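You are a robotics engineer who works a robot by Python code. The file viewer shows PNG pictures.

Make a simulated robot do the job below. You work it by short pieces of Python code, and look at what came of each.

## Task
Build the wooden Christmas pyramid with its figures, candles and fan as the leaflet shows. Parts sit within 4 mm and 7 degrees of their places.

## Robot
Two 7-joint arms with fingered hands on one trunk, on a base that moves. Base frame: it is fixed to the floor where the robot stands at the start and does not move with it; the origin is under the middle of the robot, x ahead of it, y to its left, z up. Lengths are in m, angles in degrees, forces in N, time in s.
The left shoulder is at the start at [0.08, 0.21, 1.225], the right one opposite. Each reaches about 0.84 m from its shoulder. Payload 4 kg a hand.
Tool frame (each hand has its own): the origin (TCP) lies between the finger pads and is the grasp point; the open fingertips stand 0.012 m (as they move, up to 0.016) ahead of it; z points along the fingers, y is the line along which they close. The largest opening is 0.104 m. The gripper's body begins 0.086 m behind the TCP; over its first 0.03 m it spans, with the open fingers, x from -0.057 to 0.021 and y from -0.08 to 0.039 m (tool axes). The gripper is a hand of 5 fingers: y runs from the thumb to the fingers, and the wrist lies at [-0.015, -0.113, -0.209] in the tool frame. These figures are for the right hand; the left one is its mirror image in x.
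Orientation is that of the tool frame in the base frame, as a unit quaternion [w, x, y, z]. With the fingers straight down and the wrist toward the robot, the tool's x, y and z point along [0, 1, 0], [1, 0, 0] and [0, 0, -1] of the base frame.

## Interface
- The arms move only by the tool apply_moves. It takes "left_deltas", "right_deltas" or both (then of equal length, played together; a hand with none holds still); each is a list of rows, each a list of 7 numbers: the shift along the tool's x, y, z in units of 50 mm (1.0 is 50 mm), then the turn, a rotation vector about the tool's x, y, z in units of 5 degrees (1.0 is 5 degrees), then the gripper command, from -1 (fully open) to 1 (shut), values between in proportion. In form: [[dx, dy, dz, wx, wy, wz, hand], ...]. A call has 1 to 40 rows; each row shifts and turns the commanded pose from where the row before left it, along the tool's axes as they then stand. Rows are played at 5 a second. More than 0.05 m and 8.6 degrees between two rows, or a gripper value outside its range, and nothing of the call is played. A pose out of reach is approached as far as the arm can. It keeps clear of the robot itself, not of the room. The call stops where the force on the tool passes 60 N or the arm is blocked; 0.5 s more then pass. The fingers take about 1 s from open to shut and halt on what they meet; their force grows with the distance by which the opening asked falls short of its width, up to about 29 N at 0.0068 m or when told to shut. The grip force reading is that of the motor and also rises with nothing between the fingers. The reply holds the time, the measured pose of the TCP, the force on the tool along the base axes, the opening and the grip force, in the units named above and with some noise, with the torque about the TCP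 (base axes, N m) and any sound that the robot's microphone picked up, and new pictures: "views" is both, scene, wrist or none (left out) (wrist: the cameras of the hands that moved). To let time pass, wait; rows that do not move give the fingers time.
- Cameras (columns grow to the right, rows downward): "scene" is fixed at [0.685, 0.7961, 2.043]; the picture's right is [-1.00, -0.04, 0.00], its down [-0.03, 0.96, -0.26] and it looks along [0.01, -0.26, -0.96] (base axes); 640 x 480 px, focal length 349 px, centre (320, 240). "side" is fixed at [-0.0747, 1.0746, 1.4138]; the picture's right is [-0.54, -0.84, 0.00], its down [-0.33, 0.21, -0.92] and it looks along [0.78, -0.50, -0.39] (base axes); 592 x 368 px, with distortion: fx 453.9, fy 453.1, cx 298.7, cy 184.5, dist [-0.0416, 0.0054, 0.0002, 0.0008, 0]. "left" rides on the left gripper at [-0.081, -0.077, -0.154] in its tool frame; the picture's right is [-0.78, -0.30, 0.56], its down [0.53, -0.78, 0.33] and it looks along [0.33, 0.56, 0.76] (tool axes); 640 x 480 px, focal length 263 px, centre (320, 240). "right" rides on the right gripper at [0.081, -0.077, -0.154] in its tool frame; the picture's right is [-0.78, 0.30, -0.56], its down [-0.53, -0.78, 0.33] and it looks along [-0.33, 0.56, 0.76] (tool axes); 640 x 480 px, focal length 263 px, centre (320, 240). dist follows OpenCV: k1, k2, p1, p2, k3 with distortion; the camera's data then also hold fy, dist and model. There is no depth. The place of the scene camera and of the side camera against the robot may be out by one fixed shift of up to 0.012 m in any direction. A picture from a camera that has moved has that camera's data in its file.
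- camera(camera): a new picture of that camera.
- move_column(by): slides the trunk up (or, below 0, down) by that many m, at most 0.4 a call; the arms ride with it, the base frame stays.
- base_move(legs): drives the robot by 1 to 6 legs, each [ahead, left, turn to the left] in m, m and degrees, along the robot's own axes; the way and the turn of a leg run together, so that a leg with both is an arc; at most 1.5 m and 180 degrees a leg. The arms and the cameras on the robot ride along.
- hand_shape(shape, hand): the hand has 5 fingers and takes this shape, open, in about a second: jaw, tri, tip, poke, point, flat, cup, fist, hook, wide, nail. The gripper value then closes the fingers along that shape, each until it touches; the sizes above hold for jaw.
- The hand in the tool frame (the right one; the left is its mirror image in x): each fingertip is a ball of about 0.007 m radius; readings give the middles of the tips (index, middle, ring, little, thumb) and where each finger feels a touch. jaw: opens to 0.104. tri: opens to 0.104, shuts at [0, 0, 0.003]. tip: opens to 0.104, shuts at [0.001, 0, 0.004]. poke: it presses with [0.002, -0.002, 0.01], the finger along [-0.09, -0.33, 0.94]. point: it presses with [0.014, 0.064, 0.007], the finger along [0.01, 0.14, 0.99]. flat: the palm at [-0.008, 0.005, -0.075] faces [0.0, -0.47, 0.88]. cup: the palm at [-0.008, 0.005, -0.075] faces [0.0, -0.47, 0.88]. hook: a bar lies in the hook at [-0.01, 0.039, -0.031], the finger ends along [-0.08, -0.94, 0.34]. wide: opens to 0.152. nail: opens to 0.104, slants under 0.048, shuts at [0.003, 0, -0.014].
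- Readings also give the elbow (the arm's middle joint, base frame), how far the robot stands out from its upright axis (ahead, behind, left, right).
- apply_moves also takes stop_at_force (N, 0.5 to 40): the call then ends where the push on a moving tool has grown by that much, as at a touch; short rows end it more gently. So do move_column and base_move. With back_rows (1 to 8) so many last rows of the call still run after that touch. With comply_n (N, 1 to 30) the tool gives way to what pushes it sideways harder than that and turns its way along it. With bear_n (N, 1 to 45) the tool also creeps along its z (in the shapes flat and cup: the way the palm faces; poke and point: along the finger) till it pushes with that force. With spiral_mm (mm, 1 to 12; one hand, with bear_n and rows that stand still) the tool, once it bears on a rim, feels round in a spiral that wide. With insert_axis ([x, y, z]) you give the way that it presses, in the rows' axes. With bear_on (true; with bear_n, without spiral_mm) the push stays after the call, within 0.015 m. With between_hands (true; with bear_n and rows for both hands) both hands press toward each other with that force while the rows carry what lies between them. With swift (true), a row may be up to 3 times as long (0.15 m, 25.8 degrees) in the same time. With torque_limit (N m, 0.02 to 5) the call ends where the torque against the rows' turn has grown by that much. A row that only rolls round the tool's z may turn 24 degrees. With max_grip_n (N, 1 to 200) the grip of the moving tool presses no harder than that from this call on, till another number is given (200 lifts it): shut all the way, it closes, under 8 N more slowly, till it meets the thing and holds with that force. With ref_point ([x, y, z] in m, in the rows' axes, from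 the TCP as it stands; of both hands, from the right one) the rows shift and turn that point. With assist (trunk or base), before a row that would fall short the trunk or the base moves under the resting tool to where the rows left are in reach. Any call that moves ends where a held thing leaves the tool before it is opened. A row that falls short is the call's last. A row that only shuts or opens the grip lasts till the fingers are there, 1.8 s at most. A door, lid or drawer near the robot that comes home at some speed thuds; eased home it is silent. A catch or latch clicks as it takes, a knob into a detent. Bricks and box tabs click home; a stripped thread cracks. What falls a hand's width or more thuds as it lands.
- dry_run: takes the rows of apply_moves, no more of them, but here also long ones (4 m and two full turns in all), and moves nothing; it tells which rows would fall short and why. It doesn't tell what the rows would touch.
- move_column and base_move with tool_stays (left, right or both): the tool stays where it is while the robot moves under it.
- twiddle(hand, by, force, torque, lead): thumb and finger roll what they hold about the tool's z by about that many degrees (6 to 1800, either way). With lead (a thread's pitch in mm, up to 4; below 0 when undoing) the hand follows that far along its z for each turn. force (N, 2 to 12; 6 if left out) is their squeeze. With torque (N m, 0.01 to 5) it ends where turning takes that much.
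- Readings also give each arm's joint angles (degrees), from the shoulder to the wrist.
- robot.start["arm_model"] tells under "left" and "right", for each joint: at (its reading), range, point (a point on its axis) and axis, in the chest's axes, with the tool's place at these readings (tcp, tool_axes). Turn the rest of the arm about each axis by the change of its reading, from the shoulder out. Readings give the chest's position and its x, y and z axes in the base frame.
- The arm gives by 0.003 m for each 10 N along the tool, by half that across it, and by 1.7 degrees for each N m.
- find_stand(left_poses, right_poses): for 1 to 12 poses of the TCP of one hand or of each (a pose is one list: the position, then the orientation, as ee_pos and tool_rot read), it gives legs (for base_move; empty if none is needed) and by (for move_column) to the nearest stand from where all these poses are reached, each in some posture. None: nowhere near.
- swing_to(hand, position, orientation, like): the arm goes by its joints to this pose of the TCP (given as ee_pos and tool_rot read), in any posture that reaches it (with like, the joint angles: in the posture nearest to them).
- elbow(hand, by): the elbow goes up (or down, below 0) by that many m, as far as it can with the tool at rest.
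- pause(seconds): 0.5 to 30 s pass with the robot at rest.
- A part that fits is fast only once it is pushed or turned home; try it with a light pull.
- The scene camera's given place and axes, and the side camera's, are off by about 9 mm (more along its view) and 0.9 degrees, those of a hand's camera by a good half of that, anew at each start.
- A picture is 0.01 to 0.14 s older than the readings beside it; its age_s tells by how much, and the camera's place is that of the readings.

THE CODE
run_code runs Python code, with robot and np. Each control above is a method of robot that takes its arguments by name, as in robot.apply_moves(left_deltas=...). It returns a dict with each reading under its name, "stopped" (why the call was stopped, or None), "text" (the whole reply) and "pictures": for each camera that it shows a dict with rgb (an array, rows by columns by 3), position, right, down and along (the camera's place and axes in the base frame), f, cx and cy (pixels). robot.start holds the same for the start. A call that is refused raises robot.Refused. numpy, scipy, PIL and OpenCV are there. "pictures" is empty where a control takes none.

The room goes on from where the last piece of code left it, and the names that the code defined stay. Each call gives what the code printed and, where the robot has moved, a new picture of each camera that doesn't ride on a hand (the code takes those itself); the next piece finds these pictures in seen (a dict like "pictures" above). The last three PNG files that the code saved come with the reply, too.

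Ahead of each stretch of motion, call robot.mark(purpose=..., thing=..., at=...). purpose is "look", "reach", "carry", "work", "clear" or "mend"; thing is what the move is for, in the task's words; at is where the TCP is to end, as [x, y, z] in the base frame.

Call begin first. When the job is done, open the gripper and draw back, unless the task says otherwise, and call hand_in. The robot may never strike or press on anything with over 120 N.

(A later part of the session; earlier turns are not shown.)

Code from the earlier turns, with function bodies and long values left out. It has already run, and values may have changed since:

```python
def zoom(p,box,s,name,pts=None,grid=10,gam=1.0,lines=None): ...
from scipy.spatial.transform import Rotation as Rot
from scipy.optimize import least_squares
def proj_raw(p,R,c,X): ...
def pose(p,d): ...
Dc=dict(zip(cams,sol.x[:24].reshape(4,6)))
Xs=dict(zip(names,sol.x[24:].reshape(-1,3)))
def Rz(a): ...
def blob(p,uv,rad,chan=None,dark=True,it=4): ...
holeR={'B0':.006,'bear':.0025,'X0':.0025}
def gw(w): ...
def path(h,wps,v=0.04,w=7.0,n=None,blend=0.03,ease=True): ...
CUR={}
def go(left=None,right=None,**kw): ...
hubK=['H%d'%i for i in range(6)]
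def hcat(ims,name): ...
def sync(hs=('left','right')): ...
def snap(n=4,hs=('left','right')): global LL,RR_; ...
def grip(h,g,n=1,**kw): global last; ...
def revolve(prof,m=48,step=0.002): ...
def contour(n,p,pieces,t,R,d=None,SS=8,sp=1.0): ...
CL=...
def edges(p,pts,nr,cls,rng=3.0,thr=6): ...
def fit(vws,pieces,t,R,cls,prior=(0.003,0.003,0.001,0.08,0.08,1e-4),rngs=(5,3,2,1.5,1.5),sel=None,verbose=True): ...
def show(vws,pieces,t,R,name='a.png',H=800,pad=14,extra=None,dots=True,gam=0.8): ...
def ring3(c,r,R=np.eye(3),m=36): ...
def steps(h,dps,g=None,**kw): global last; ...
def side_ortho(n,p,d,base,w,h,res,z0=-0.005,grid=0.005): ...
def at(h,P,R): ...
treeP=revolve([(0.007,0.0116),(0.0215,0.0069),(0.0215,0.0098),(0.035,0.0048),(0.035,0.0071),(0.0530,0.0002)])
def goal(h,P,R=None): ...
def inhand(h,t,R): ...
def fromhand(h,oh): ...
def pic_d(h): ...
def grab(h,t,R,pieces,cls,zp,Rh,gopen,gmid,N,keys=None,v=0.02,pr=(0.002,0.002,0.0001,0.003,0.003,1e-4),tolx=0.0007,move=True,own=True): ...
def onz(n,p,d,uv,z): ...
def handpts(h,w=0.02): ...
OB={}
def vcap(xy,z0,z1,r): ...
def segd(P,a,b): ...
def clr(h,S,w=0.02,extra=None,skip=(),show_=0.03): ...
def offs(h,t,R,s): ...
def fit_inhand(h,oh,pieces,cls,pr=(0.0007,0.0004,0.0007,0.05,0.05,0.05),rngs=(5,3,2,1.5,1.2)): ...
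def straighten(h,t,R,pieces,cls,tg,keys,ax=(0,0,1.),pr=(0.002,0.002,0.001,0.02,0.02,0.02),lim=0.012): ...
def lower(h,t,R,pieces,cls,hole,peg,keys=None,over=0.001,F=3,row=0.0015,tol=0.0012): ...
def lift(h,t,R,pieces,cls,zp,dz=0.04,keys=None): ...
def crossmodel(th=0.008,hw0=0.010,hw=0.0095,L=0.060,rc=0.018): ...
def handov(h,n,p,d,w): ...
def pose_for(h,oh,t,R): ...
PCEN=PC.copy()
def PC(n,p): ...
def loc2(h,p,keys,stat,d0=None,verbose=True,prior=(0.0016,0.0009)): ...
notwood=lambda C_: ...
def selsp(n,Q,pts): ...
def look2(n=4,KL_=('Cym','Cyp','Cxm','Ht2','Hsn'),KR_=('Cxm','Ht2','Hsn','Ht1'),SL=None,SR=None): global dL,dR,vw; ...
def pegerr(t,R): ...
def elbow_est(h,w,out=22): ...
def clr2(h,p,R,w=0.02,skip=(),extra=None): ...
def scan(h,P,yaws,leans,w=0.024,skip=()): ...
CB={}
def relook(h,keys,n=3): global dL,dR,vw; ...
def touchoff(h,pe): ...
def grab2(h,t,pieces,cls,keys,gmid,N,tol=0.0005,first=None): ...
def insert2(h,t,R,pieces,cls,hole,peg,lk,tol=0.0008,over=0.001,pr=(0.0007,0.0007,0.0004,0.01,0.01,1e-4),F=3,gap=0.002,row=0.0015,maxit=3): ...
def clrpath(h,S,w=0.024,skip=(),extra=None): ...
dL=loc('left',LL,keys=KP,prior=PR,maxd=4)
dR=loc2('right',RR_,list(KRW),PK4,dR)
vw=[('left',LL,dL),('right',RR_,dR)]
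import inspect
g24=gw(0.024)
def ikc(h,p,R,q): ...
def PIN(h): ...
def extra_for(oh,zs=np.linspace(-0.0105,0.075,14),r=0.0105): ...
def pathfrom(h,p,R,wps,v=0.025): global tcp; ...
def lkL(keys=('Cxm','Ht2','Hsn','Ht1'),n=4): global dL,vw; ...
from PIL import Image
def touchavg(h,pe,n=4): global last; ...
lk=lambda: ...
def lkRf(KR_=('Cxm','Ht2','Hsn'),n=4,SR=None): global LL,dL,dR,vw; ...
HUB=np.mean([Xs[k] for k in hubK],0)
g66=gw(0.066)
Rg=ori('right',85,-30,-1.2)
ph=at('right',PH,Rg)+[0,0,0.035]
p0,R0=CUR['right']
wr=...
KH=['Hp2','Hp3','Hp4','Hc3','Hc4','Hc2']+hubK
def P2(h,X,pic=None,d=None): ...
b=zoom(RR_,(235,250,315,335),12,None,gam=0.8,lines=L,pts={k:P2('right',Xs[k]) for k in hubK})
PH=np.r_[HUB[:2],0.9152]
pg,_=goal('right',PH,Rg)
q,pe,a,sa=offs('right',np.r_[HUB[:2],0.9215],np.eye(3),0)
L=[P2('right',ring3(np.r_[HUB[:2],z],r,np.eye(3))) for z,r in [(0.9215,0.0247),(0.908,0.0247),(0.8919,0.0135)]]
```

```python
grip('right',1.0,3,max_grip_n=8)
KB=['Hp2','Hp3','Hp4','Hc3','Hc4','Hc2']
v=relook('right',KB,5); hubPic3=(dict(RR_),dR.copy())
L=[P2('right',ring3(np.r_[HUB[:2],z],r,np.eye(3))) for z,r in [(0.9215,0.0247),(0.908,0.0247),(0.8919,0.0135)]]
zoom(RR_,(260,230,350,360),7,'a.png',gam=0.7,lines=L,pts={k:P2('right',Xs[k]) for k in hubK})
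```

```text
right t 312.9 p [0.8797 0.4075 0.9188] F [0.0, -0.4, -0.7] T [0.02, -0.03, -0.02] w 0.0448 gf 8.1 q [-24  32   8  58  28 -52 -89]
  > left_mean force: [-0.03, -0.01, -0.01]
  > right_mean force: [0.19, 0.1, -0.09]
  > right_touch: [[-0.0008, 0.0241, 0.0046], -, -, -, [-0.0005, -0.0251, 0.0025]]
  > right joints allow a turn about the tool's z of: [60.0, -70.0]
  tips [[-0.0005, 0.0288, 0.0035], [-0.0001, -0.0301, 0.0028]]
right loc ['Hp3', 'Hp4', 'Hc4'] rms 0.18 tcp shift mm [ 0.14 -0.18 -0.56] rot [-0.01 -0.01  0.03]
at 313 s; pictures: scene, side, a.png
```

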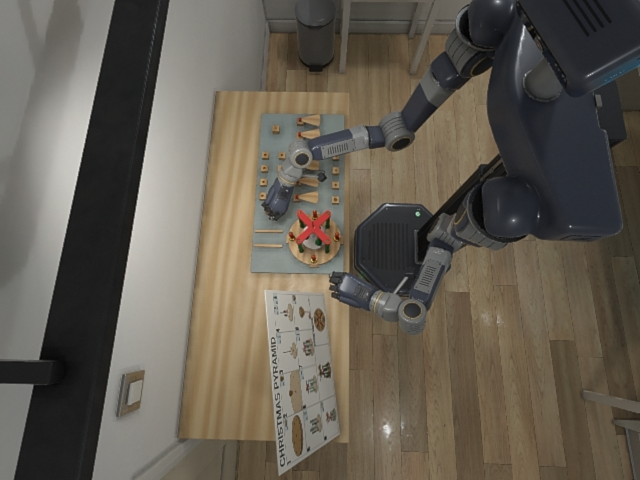

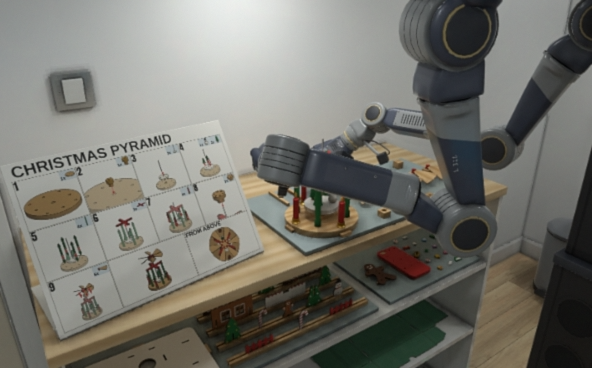

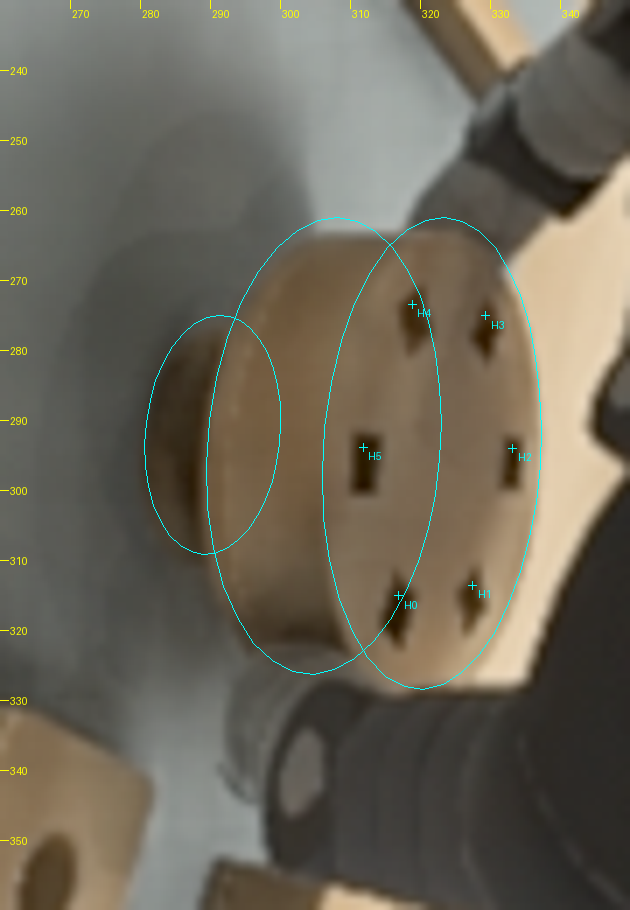

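```python
HL=np.array([[0.017*np.cos(a),0.017*np.sin(a),0] for a in np.radians(np.arange(6)*60)])
def holeblobs(n,p,d,X,rad=0.0036,maxd=3,hid=None):
    ps=pose(p,Dc[n]+d); uv=proj_raw(p,*ps,X); o={}
    for i,x in enumerate(X):
        q=(x-ps[1])@ps[0]; b=blob(p,uv[i],rad*p['f']/q[2]*np.linalg.norm(q)/q[2]+1.0,chan=0)
        if b is not None and np.linalg.norm(np.array(b)-uv[i])<maxd: o[i]=np.array(b)
    return o
def hubfit(vws,t,R,prior=(0.002,0.002,0.001,0.02,0.02,0.05),pieces=None,cls=None,rngs=(3,2,1.5),holes=('right',),sel=None,use=range(6),maxd=4):
    t0=np.array(t,float); R0_=R.copy(); x=np.zeros(6+len(vws)); pr=np.r_[prior,[0.3]*len(vws)]
    def P_(x): return t0+x[:3],Rot.from_rotvec(x[3:6]).as_matrix()@R0_
    for rg in rngs:
        t,R=P_(x); D=[]; Hs=[]
        for n,p,d in vws:
            ps=pose(p,Dc[n]+d)
            if n in holes:
                o={i:u for i,u in holeblobs(n,p,d,t+HL@R.T,maxd=maxd if rg==rngs[0] else 1.5).items() if i in use}
                if o: Hs.append((p,ps,HL[list(o)],np.array(list(o.values()))))
            if pieces is not None:
                pts,nr,Q,dl,_=contour(n,p,pieces,t,R,d); off,good=edges(p,pts,nr,cls,rg)
                if sel is not None: good&=sel(n,Q,pts)
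                D.append((p,ps,Q[good],nr[good],(pts+nr*off[:,None]-dl)[good],(pts+nr*off[:,None])[good]))
        def f(x):
            t,R=P_(x); out=[]
            for i,(p,ps,Q,nr,tg,_) in enumerate(D):
                e=(((proj_raw(p,*ps,t+Q@R.T)-tg)*nr).sum(1)+x[6+i])/0.35; out.append(0.6*np.sign(e)*np.sqrt(np.log1p(e*e)))
            for p,ps,Q,uv in Hs:
                e=(proj_raw(p,*ps,t+Q@R.T)-uv).ravel()/0.3; out.append(2*np.sign(e)*np.sqrt(np.log1p(e*e)))
            return np.concatenate(out+[x/pr])
        s=least_squares(f,x,x_scale=np.r_[[0.001]*3,[0.02]*3,[0.3]*len(vws)]); x=s.x
    t,R=P_(x); sd=np.sqrt(np.diag(np.linalg.inv(s.jac.T@s.jac))); fit.D=D
    print('hub t',t,'tilt',np.degrees(R[:2,2]).round(2),'yaw %.2f'%np.degrees(np.arctan2(R[1,0],R[0,0])),'sd',(sd[:3]*1000).round(2),np.degrees(sd[3:6]).round(2),'n',[len(d[2]) for d in D],'holes',[(len(h[2]),np.abs(proj_raw(h[0],*h[1],t+h[2]@R.T)-h[3]).max().round(2)) for h in Hs],'bias',x[6:].round(2))
    return t,R
tH,RH=hubfit(v,np.r_[HUB[0],HUB[1]-0.0015,0.9215],Rz(24.4),prior=(0.002,0.002,0.0002,0.005,0.005,0.05))
q,pe,a,sa=offs('right',tH,RH,0); oh=inhand('right',tH,RH)
ROD=np.array([0.7305,0.503,1.0975]); HH=0.0296
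pP,RP=pose_for('right',oh,ROD+[0,0,HH+0.010],Rz(34)); print(pP,RP.round(3)); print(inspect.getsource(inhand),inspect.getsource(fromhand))
exH=(np.array([oh[0]+oh[1]@[0.012*np.cos(a),0.012*np.sin(a),-0.007] for a in np.arange(8)*np.pi/4]+[oh[0]+oh[1]@[0,0,-0.018]]),np.r_[[0.014]*8,0.014])
sync(); p0,R0=CUR['right']
wp=[(p0+[0,0,0.05],R0,1),(np.array([0.855,0.415,1.11]),RP,1),(np.array([0.78,0.47,1.155]),RP,1),(pP+[0,0,0.012],RP,1),(pP,RP,1)]
S=go(right=wp,v=0.025,blend=0.02,dry=True); clrpath('right',S['right'],0.05,extra=exH)
```

```text
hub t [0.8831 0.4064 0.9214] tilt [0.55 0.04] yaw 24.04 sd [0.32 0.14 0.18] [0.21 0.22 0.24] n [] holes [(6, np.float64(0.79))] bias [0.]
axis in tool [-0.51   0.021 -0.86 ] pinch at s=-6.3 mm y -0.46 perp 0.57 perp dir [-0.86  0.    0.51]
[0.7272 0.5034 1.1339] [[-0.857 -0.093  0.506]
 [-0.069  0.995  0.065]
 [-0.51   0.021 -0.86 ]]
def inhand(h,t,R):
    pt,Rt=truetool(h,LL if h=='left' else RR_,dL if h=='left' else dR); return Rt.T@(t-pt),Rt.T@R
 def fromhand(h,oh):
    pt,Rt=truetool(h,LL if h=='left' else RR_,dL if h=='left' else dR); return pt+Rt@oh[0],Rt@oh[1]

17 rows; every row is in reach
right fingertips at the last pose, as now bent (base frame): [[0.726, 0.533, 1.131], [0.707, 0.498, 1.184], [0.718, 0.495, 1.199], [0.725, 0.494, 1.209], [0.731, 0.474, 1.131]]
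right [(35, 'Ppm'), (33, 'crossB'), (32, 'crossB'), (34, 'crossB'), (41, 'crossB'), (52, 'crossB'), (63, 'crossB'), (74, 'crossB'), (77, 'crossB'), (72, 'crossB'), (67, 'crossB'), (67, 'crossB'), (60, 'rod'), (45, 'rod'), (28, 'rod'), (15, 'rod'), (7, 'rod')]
at 313 s; pictures: scene, side
```

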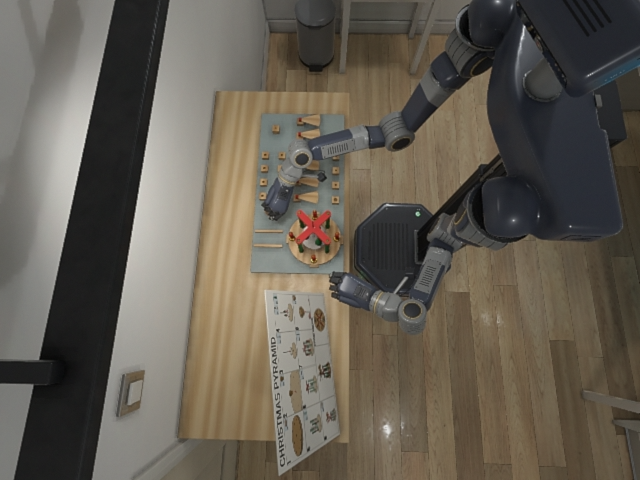

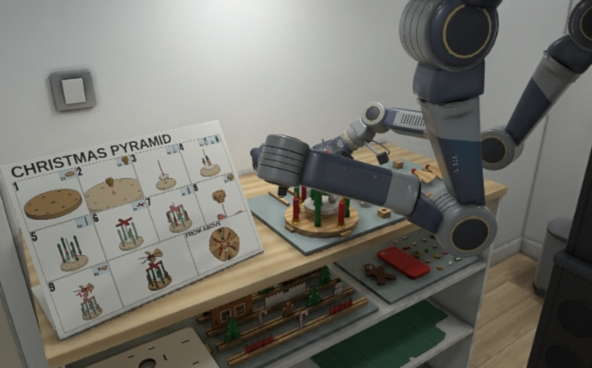

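```python
robot.mark(purpose='carry',thing='hub',at=(pP-[0,0,0.025]).round(4).tolist())
go(right=[(p0+[0,0,0.05],R0,1.0)],v=0.018); sync()
v=relook('right',KB,5); hubPic4=(dict(RR_),dR.copy())
tH,RH=hubfit(v,*fromhand('right',oh),prior=(0.001,0.001,0.001,0.02,0.02,0.02)); q,pe,a,sa=offs('right',tH,RH,0)
L=[P2('right',ring3(tH+RH[:,2]*z,r,RH)) for z,r in [(0,0.0247),(-0.0135,0.0247),(-0.0296,0.0135)]]
hcat([zoom(RR_,(235,240,350,350),7,None,gam=0.7),zoom(RR_,(235,240,350,350),7,None,gam=0.7,lines=L)],'a.png')
```

```text
right t 314.1 p [0.8783 0.4078 0.9692] F [0.3, -0.1, -0.2] T [-0.03, 0.05, 0.0] w 0.0447 gf 7.9 q [-26  33   9  66  24 -60 -84]
  > right_touch: [[-0.0009, 0.0245, 0.0039], -, -, -, [-0.0003, -0.0255, 0.0027]]
  > right joints allow a turn about the tool's z of: [180.0, -90.0]
right loc ['Hp3', 'Hp4', 'Hc3', 'Hc4'] rms 0.21 tcp shift mm [ 0.29 -0.24 -0.2 ] rot [-0.    0.    0.04]
hub t [0.8822 0.4067 0.9718] tilt [ 1.96 -0.2 ] yaw 24.27 sd [0.54 0.23 0.31] [0.3  0.31 0.24] n [] holes [(6, np.float64(0.64))] bias [0.]
axis in tool [-0.531  0.019 -0.847] pinch at s=-6.0 mm y -0.28 perp 0.77 perp dir [-0.85  0.    0.53]
at 314 s; pictures: scene, side, a.png
```

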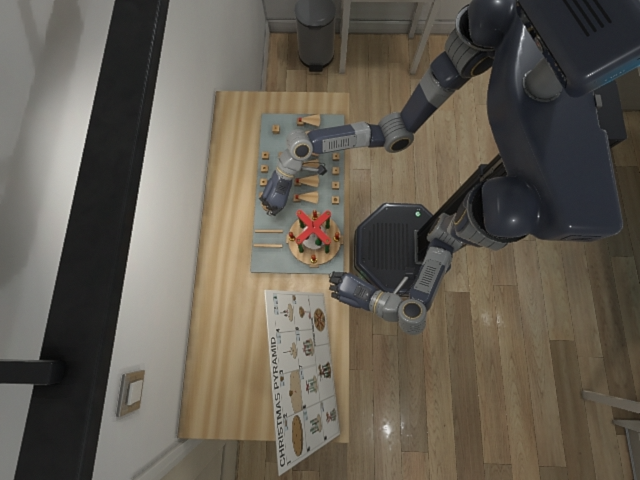

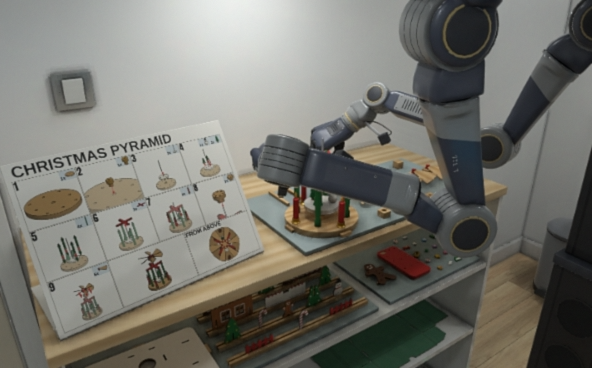

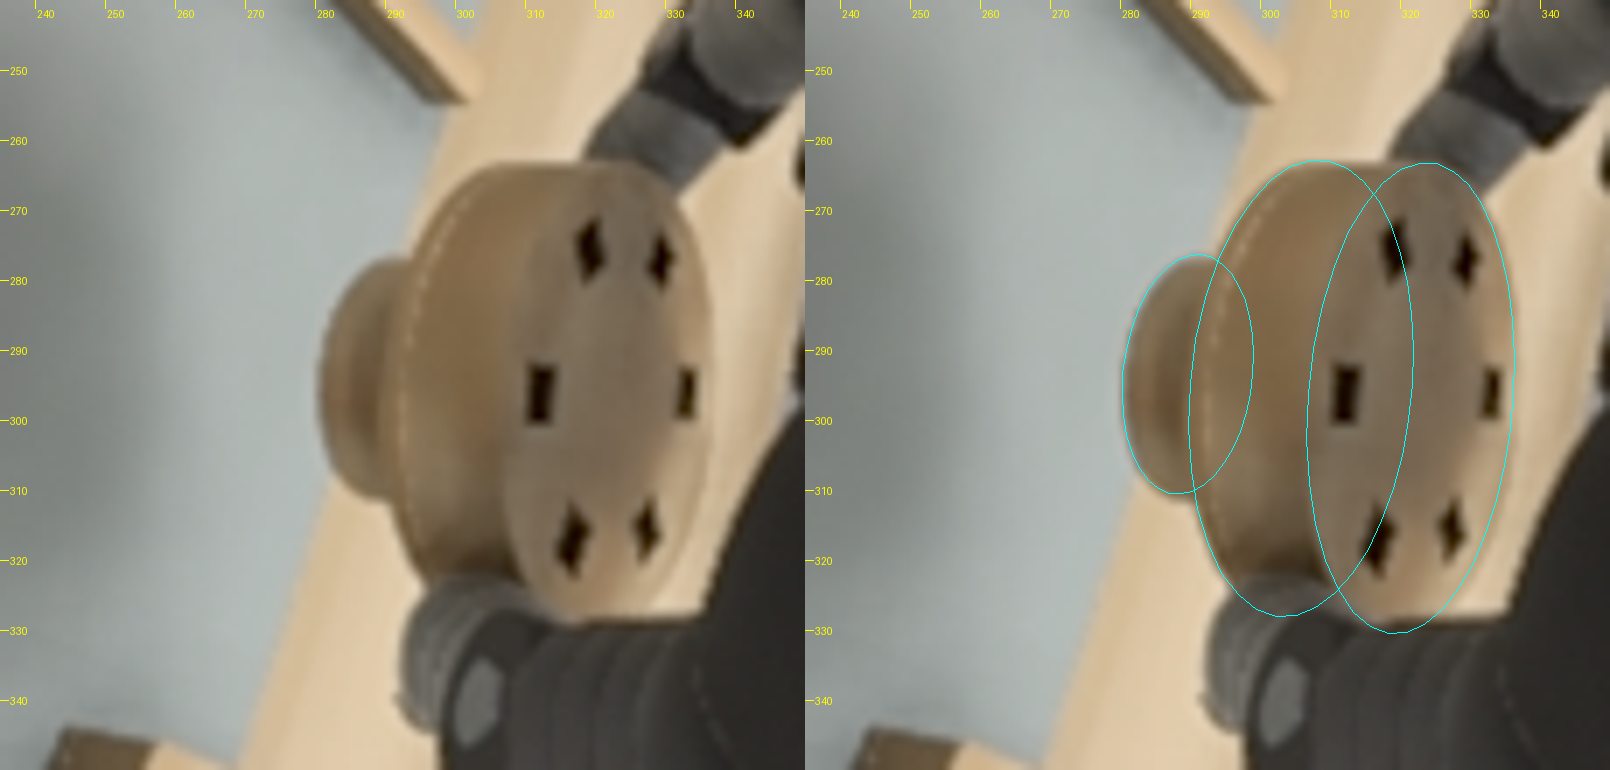

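```python
oh=inhand('right',tH,RH); p0,R0=CUR['right']
pP,RP=pose_for('right',oh,ROD+[0,0,HH+0.010],Rz(34)); print(pP)
wp=[(np.array([0.86,0.413,1.10]),RP,1),(np.array([0.78,0.47,1.155]),RP,1),(pP+[0,0,0.012],RP,1),(pP,RP,1)]
S=path('right',wp,0.025,blend=0.02); clrpath('right',S,0.05,extra=exH)
go(right=wp,v=0.025,blend=0.02); sync()
look2(5,('Hp3','Hp2','Hp4','Hc1','Hc2','Hc3','Hc4'),('Hp4',))
Image.fromarray(np.clip(RR_['rgb'],0,255).astype(np.uint8)).resize((1280,960),Image.LANCZOS).save('b.png')
Image.fromarray(np.clip(LL['rgb'],0,255).astype(np.uint8)).resize((1280,960),Image.LANCZOS).save('c.png')
```

```text
[0.7269 0.5032 1.1341]
right [(32, 'crossB'), (34, 'crossB'), (44, 'crossB'), (56, 'crossB'), (69, 'crossB'), (76, 'crossB'), (70, 'crossB'), (65, 'crossB'), (64, 'crossB'), (61, 'rod'), (48, 'rod'), (29, 'rod'), (16, 'rod'), (7, 'rod')]
right t 317.5 p [0.7278 0.5036 1.1329] F [0.9, 0.6, 0.0] T [0.01, 0.0, 0.01] w 0.0446 gf 8.2 q [-40  35  -1  98  16 -87 -60]
  > right_touch: [[-0.0003, 0.0258, 0.0036], -, -, -, [-0.0019, -0.0251, 0.003]]
  > right joints allow a turn about the tool's z of: [230.0, -170.0]
left loc ['Hc2', 'Hc4', 'Ppp', 'Pmp', 'Pmm'] rms 1.1 sd tcp shift mm [-2.24 -1.96  0.16] rot [-0.04 -0.01  0.04]
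right loc ['Hp4', 'Pmp', 'Pmm', 'Ppm'] rms 1.0 sd tcp shift mm [-1.13 -0.05  0.43] rot [0.   0.   0.02]
at 317 s; pictures: scene, side, b.png, c.png
```

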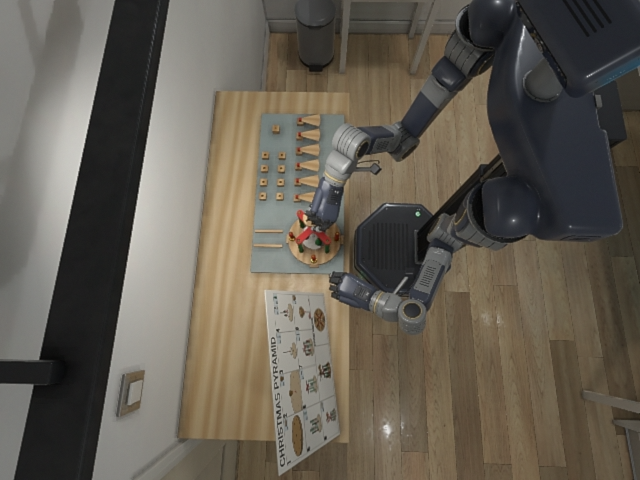

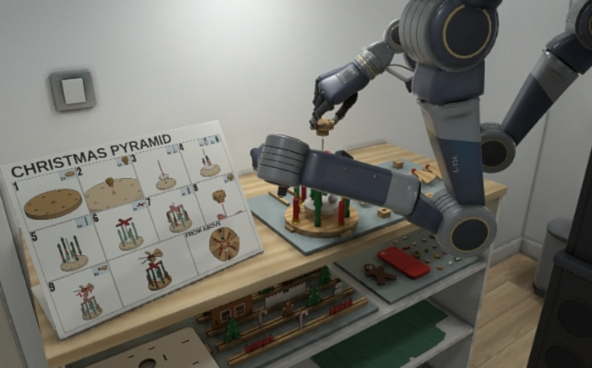

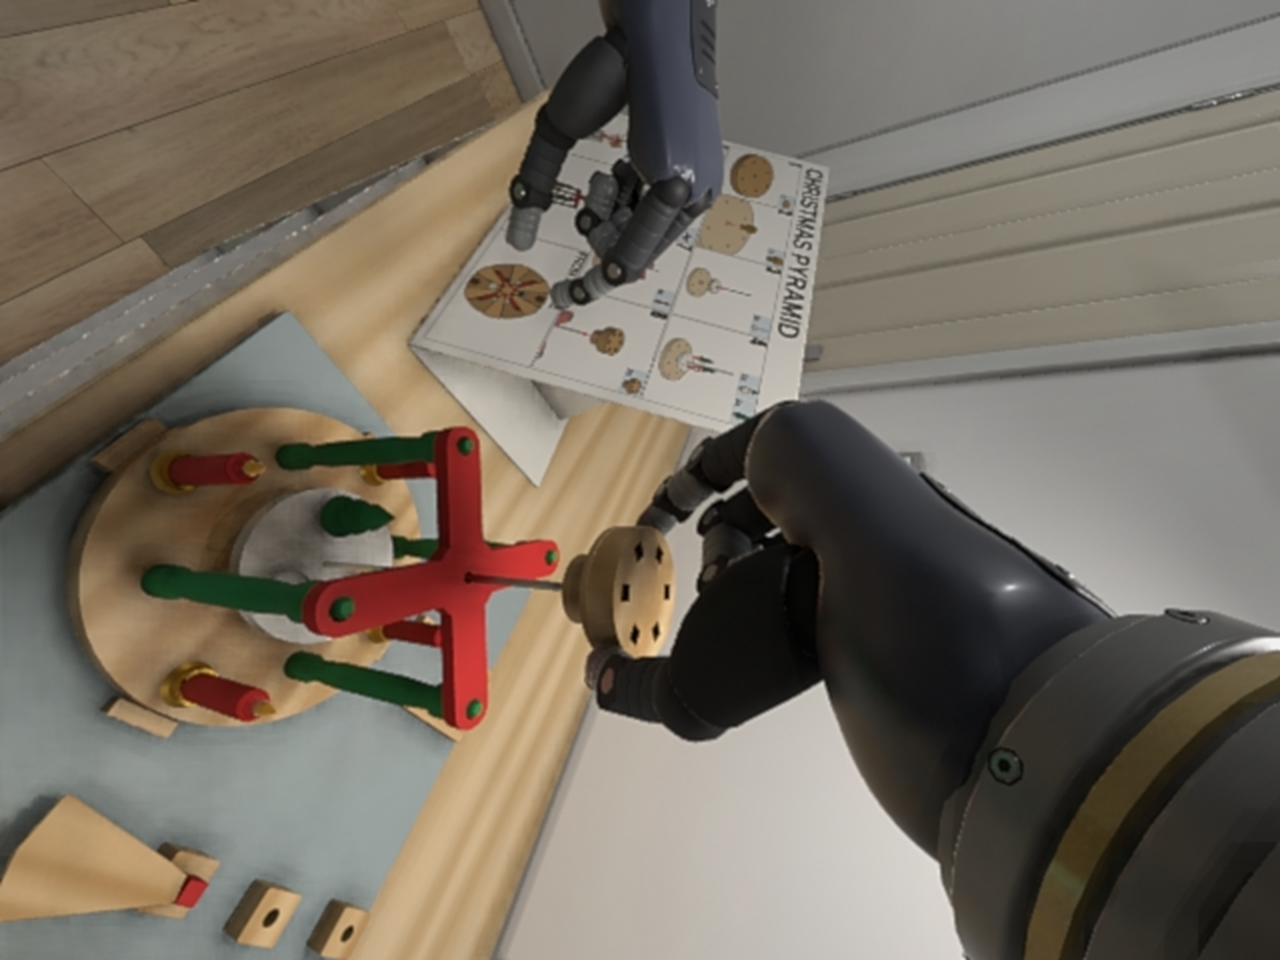

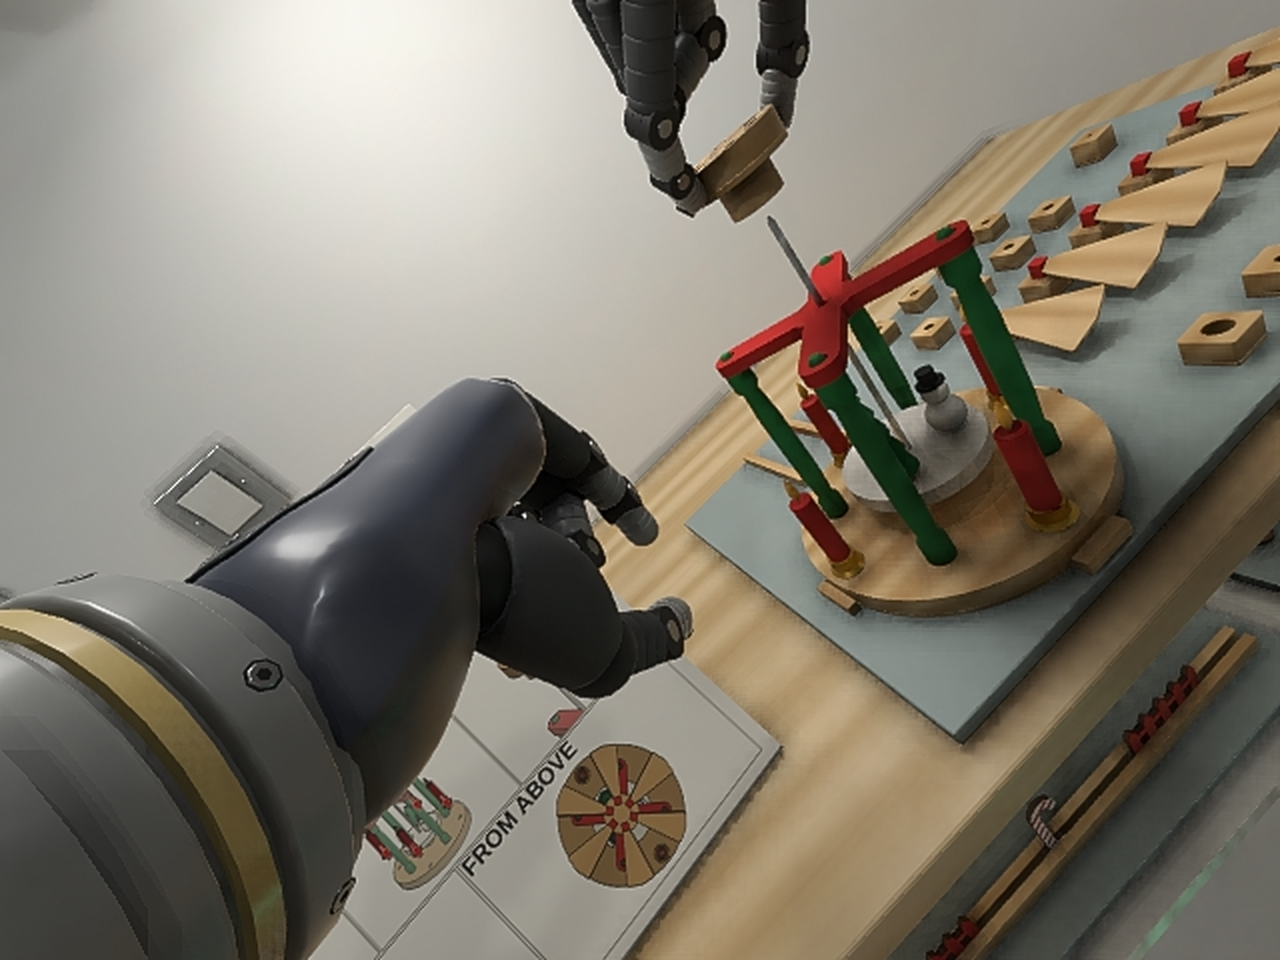

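```python
FRZ={'left':(dict(LL),dL.copy())}
a=side_ortho('left',LL,dL,np.r_[ROD[:2],1.06],0.07,0.09,0.0001,z0=0); b=side_ortho('right',RR_,dR,np.r_[ROD[:2],1.06],0.07,0.09,0.0001,z0=0); hcat([a,b],'a.png')
print(list(CL.keys()))
```

```text
['green', 'red', 'gold', 'any']
at 317 s; pictures: a.png
```

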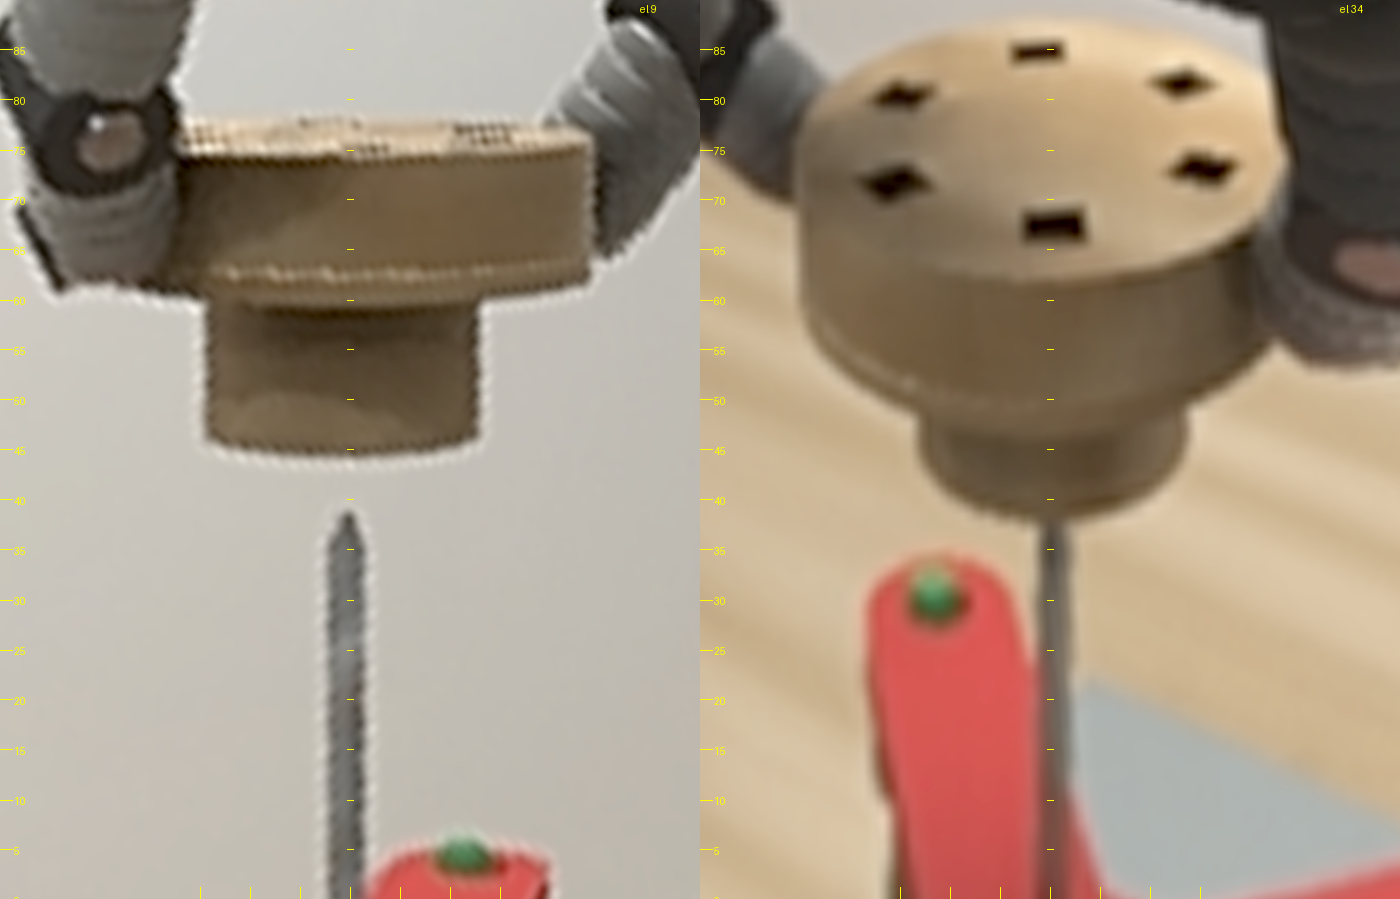

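```python
r=steps('right',[[0.0001,-0.0002,-0.002]]+[[0,0,-0.002]]*2+[[0,0,-0.0015]]*18,stop_at_force=2.5); print(r['stopped'])
lkRf(('Hp4',),5)
a=side_ortho('left',LL,dL,np.r_[ROD[:2],1.05],0.07,0.09,0.0001,z0=0); b=side_ortho('right',RR_,dR,np.r_[ROD[:2],1.05],0.07,0.09,0.0001,z0=0); hcat([a,b],'a.png')
```

```text
right t 321.6 p [0.7271 0.5042 1.1097] F [-1.3, -0.5, 1.5] T [-0.02, 0.03, 0.06] w 0.0444 gf 8.2 q [-39  31  -1  97  16 -83 -61]
STOPPED: stopped in row 18 (right hand): the force on the tool changed by as much as was asked; the commanded pose now lies on the row's line, as far along as the tool got
  > right_touch: [[-0.0014, 0.0248, 0.0044], -, -, -, [-0.0026, -0.025, 0.0036]]
  > right joints allow a turn about the tool's z of: [230.0, -170.0]
  > stopped in row 18 (right hand): the force on the tool changed by as much as was asked; the commanded pose now lies on the row's line, as far along as the tool got
stopped in row 18 (right hand): the force on the tool changed by as much as was asked; the commanded pose now lies on the row's line, as far along as the tool got
right loc ['Pmp', 'Pmm', 'Ppm'] rms 1.0 sd tcp shift mm [-0.63 -0.27 -0.65] rot [ 0.    0.01 -0.  ]
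at 322 s; pictures: scene, side, a.png
```

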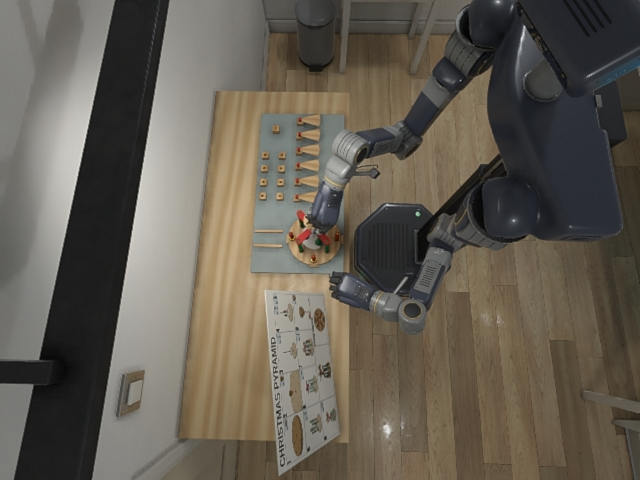

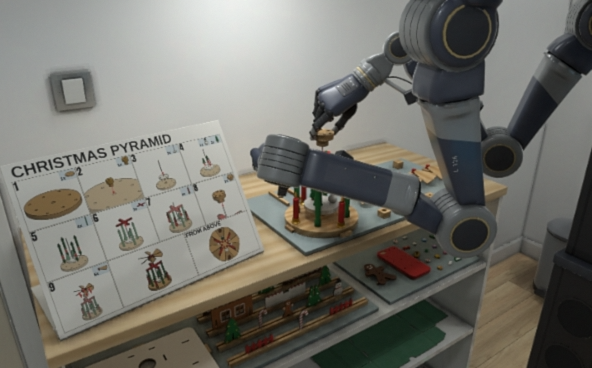

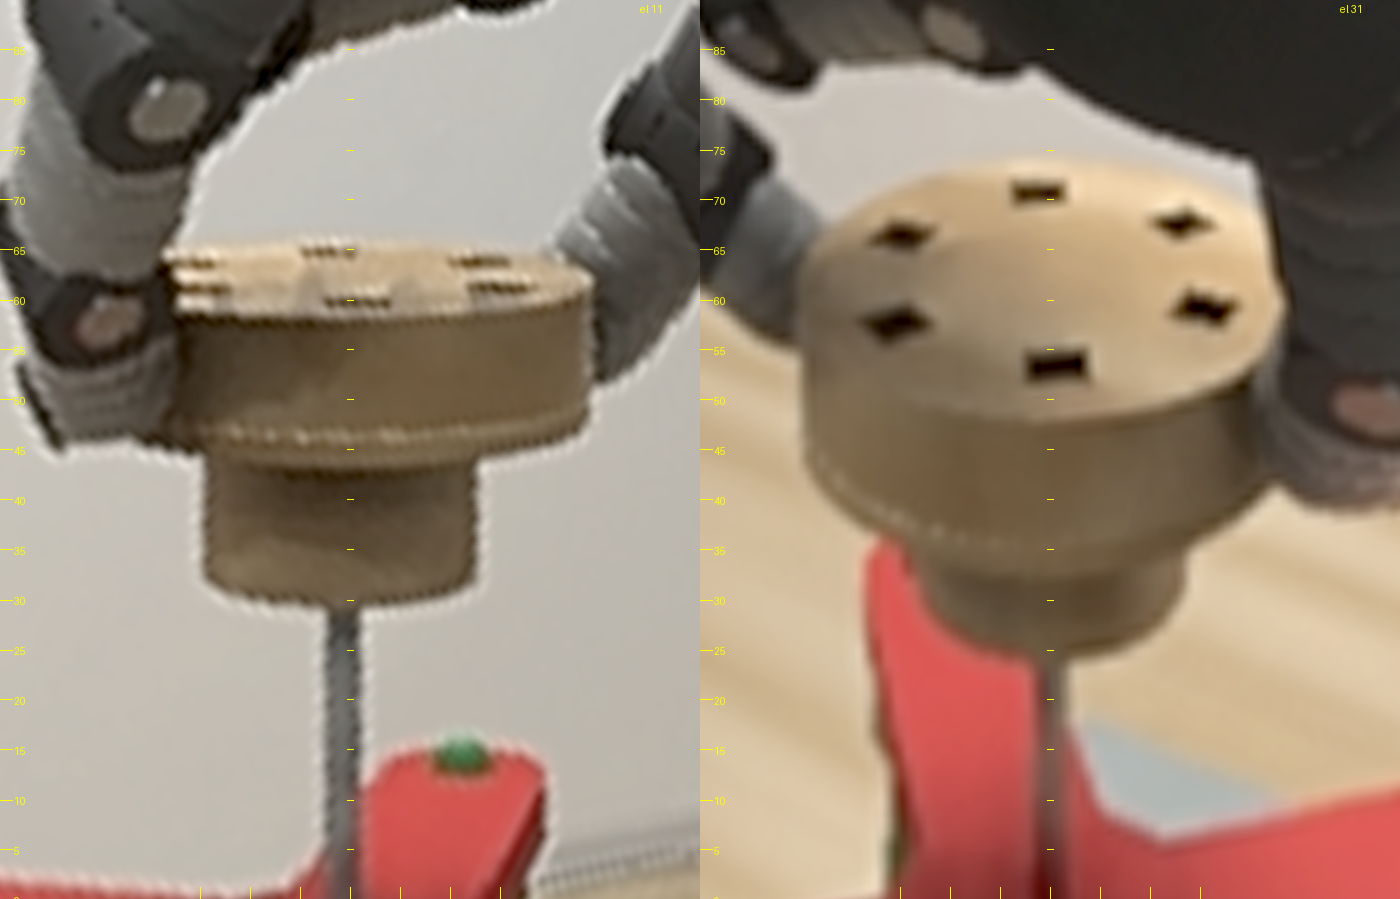

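```python
CL['wood']=lambda C:(C[...,0]>C[...,2]*1.25+3)&(C[...,0]<C[...,1]*1.6)
hubP=revolve([(-0.030,0.0137),(-0.0145,0.0137),(-0.0145,0.0247),(0,0.0247)],m=72,step=0.003)
selH=lambda n,Q,pts: (np.ones(len(Q),bool) if n=='left' else Q[:,2]<-0.001)
tH,RH=hubfit(vw,np.r_[ROD[:2],1.112],Rz(34),prior=(0.002,0.002,0.002,0.03,0.03,0.05),pieces=hubP,cls='wood',sel=selH)
r=steps('right',[[0,0,-0.0005]]*3+[[0,0,0]]*2); 
lkRf(('Hp4',),5)
tH,RH=hubfit(vw,tH,RH,prior=(0.002,0.002,0.002,0.03,0.03,0.05),pieces=hubP,cls='wood',sel=selH); show(vw,hubP,tH,RH,pad=15); offs('right',tH,RH,0)
```

```text
hub t [0.7308 0.5037 1.1124] tilt [-0.89  0.46] yaw 34.67 sd [0.12 0.07 0.07] [0.23 0.21 0.24] n [124, 22] holes [(6, np.float64(0.27))] bias [-0.18 -0.29]
right t 322.7 p [0.7269 0.5042 1.1093] F [0.0, 0.1, 3.3] T [0.02, -0.06, 0.02] w 0.0443 gf 7.5 q [-39  31  -1  97  16 -83 -61]
  > left_mean force: [0.03, -0.2, -0.07]
  > right_mean force: [-0.08, -0.24, 3.26]
  > right_touch: [[-0.0008, 0.0242, 0.0043], -, -, -, [-0.0022, -0.0254, 0.0048]]
  > right joints allow a turn about the tool's z of: [230.0, -170.0]
right loc ['Pmp', 'Pmm', 'Ppm'] rms 1.2 sd tcp shift mm [-0.69 -0.61 -0.56] rot [0.   0.01 0.01]
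hub t [0.7309 0.5035 1.1123] tilt [-1.33  0.24] yaw 34.51 sd [0.11 0.07 0.07] [0.24 0.22 0.23] n [129, 15] holes [(6, np.float64(0.35))] bias [-0.21 -0.14]
axis in tool [-0.508  0.022 -0.861] pinch at s=-6.5 mm y -0.29 perp 2.02 perp dir [-0.86  0.    0.51]
at 323 s; pictures: scene, side, a.png
```

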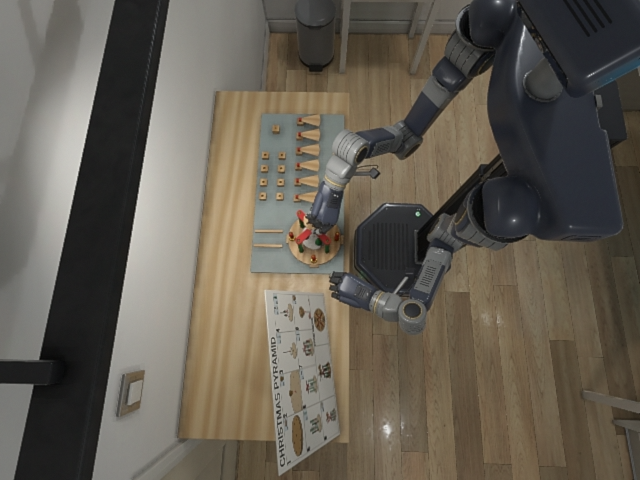

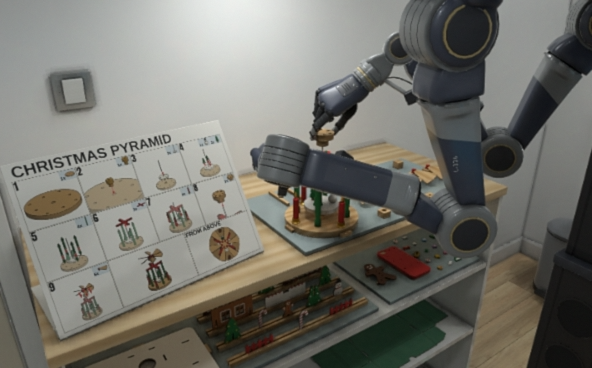

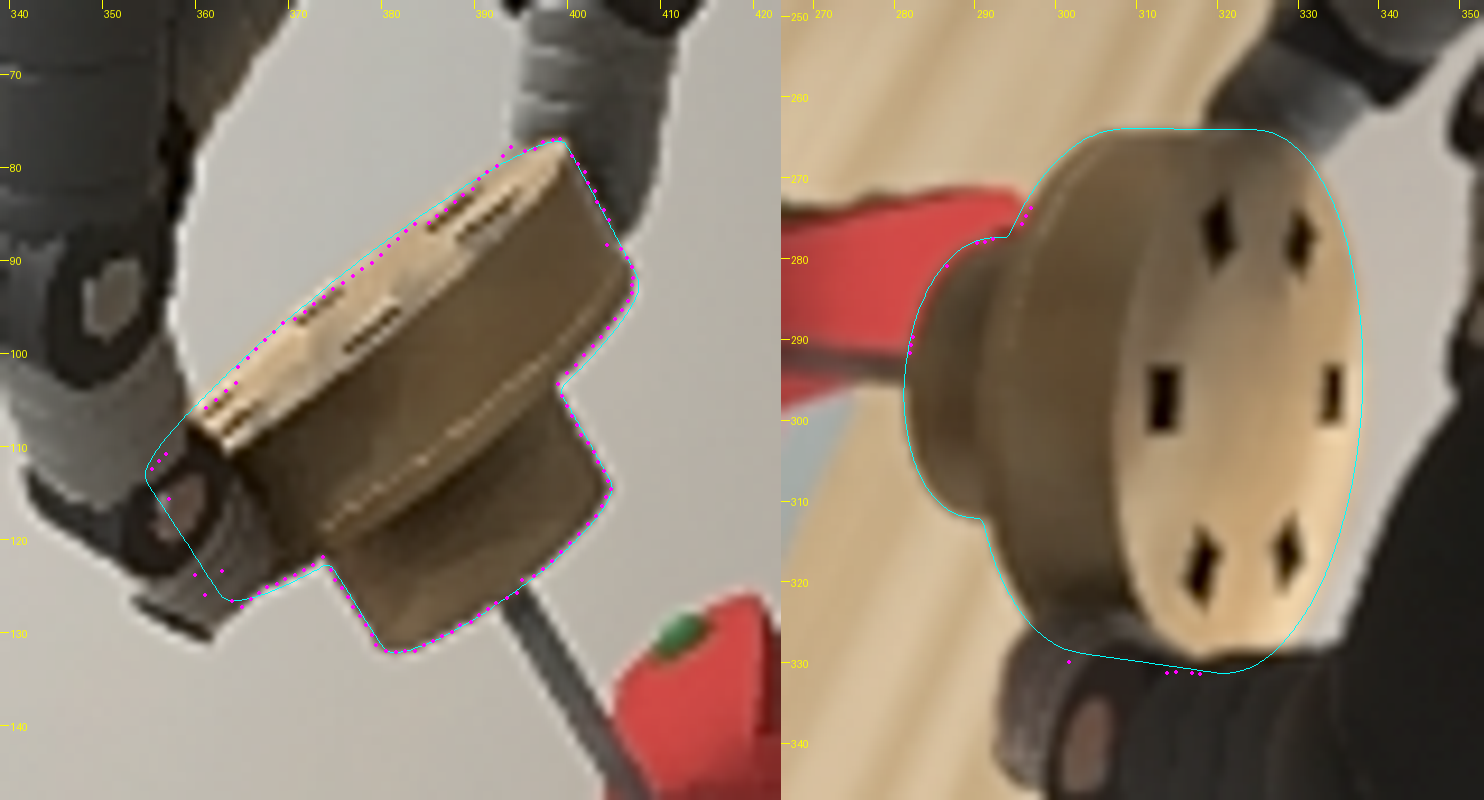

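```python
print({k:Xs[k].round(4) for k in ['Hsn','Ht1','Ht2']})
for k in ['Hsn','Ht1','Ht2']:
    d=Xs[k]-PCEN; print(k,np.hypot(*d[:2]).round(4),np.degrees(np.arctan2(d[1],d[0])).round(1))
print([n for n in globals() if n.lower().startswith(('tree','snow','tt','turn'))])
for k in ['treeA','treeB']:
    t0=np.r_[OB[k][0][:2],0.9385]
    t,R=fit(vw,treeP,t0,np.eye(3),'green',prior=(0.003,0.003,0.002,0.01,0.01,1e-4),rngs=(4,3,2,1.5)); d=t-PCEN; print(k,np.hypot(*d[:2]).round(4),np.degrees(np.arctan2(d[1],d[0])).round(1))
    show(vw,treeP,t,R,pad=25,name='a.png' if k=='treeA' else 'b.png',H=500)
Image.fromarray(seen['side']['rgb']).crop((0,110,280,350)).resize((1400,1200),Image.LANCZOS).save('c.png')
```

```text
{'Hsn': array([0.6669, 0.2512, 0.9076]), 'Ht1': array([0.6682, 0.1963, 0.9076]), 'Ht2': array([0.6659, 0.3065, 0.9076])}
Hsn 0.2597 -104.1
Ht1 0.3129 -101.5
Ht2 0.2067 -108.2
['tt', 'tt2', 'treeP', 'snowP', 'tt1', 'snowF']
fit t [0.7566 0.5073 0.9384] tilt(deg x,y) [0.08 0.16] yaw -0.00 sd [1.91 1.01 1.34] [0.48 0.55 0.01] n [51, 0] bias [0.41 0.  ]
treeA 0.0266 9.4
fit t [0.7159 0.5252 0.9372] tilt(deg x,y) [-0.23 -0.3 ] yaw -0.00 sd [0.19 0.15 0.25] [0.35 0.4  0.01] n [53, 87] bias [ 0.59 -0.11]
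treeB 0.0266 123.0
at 323 s; pictures: a.png, b.png, c.png
```

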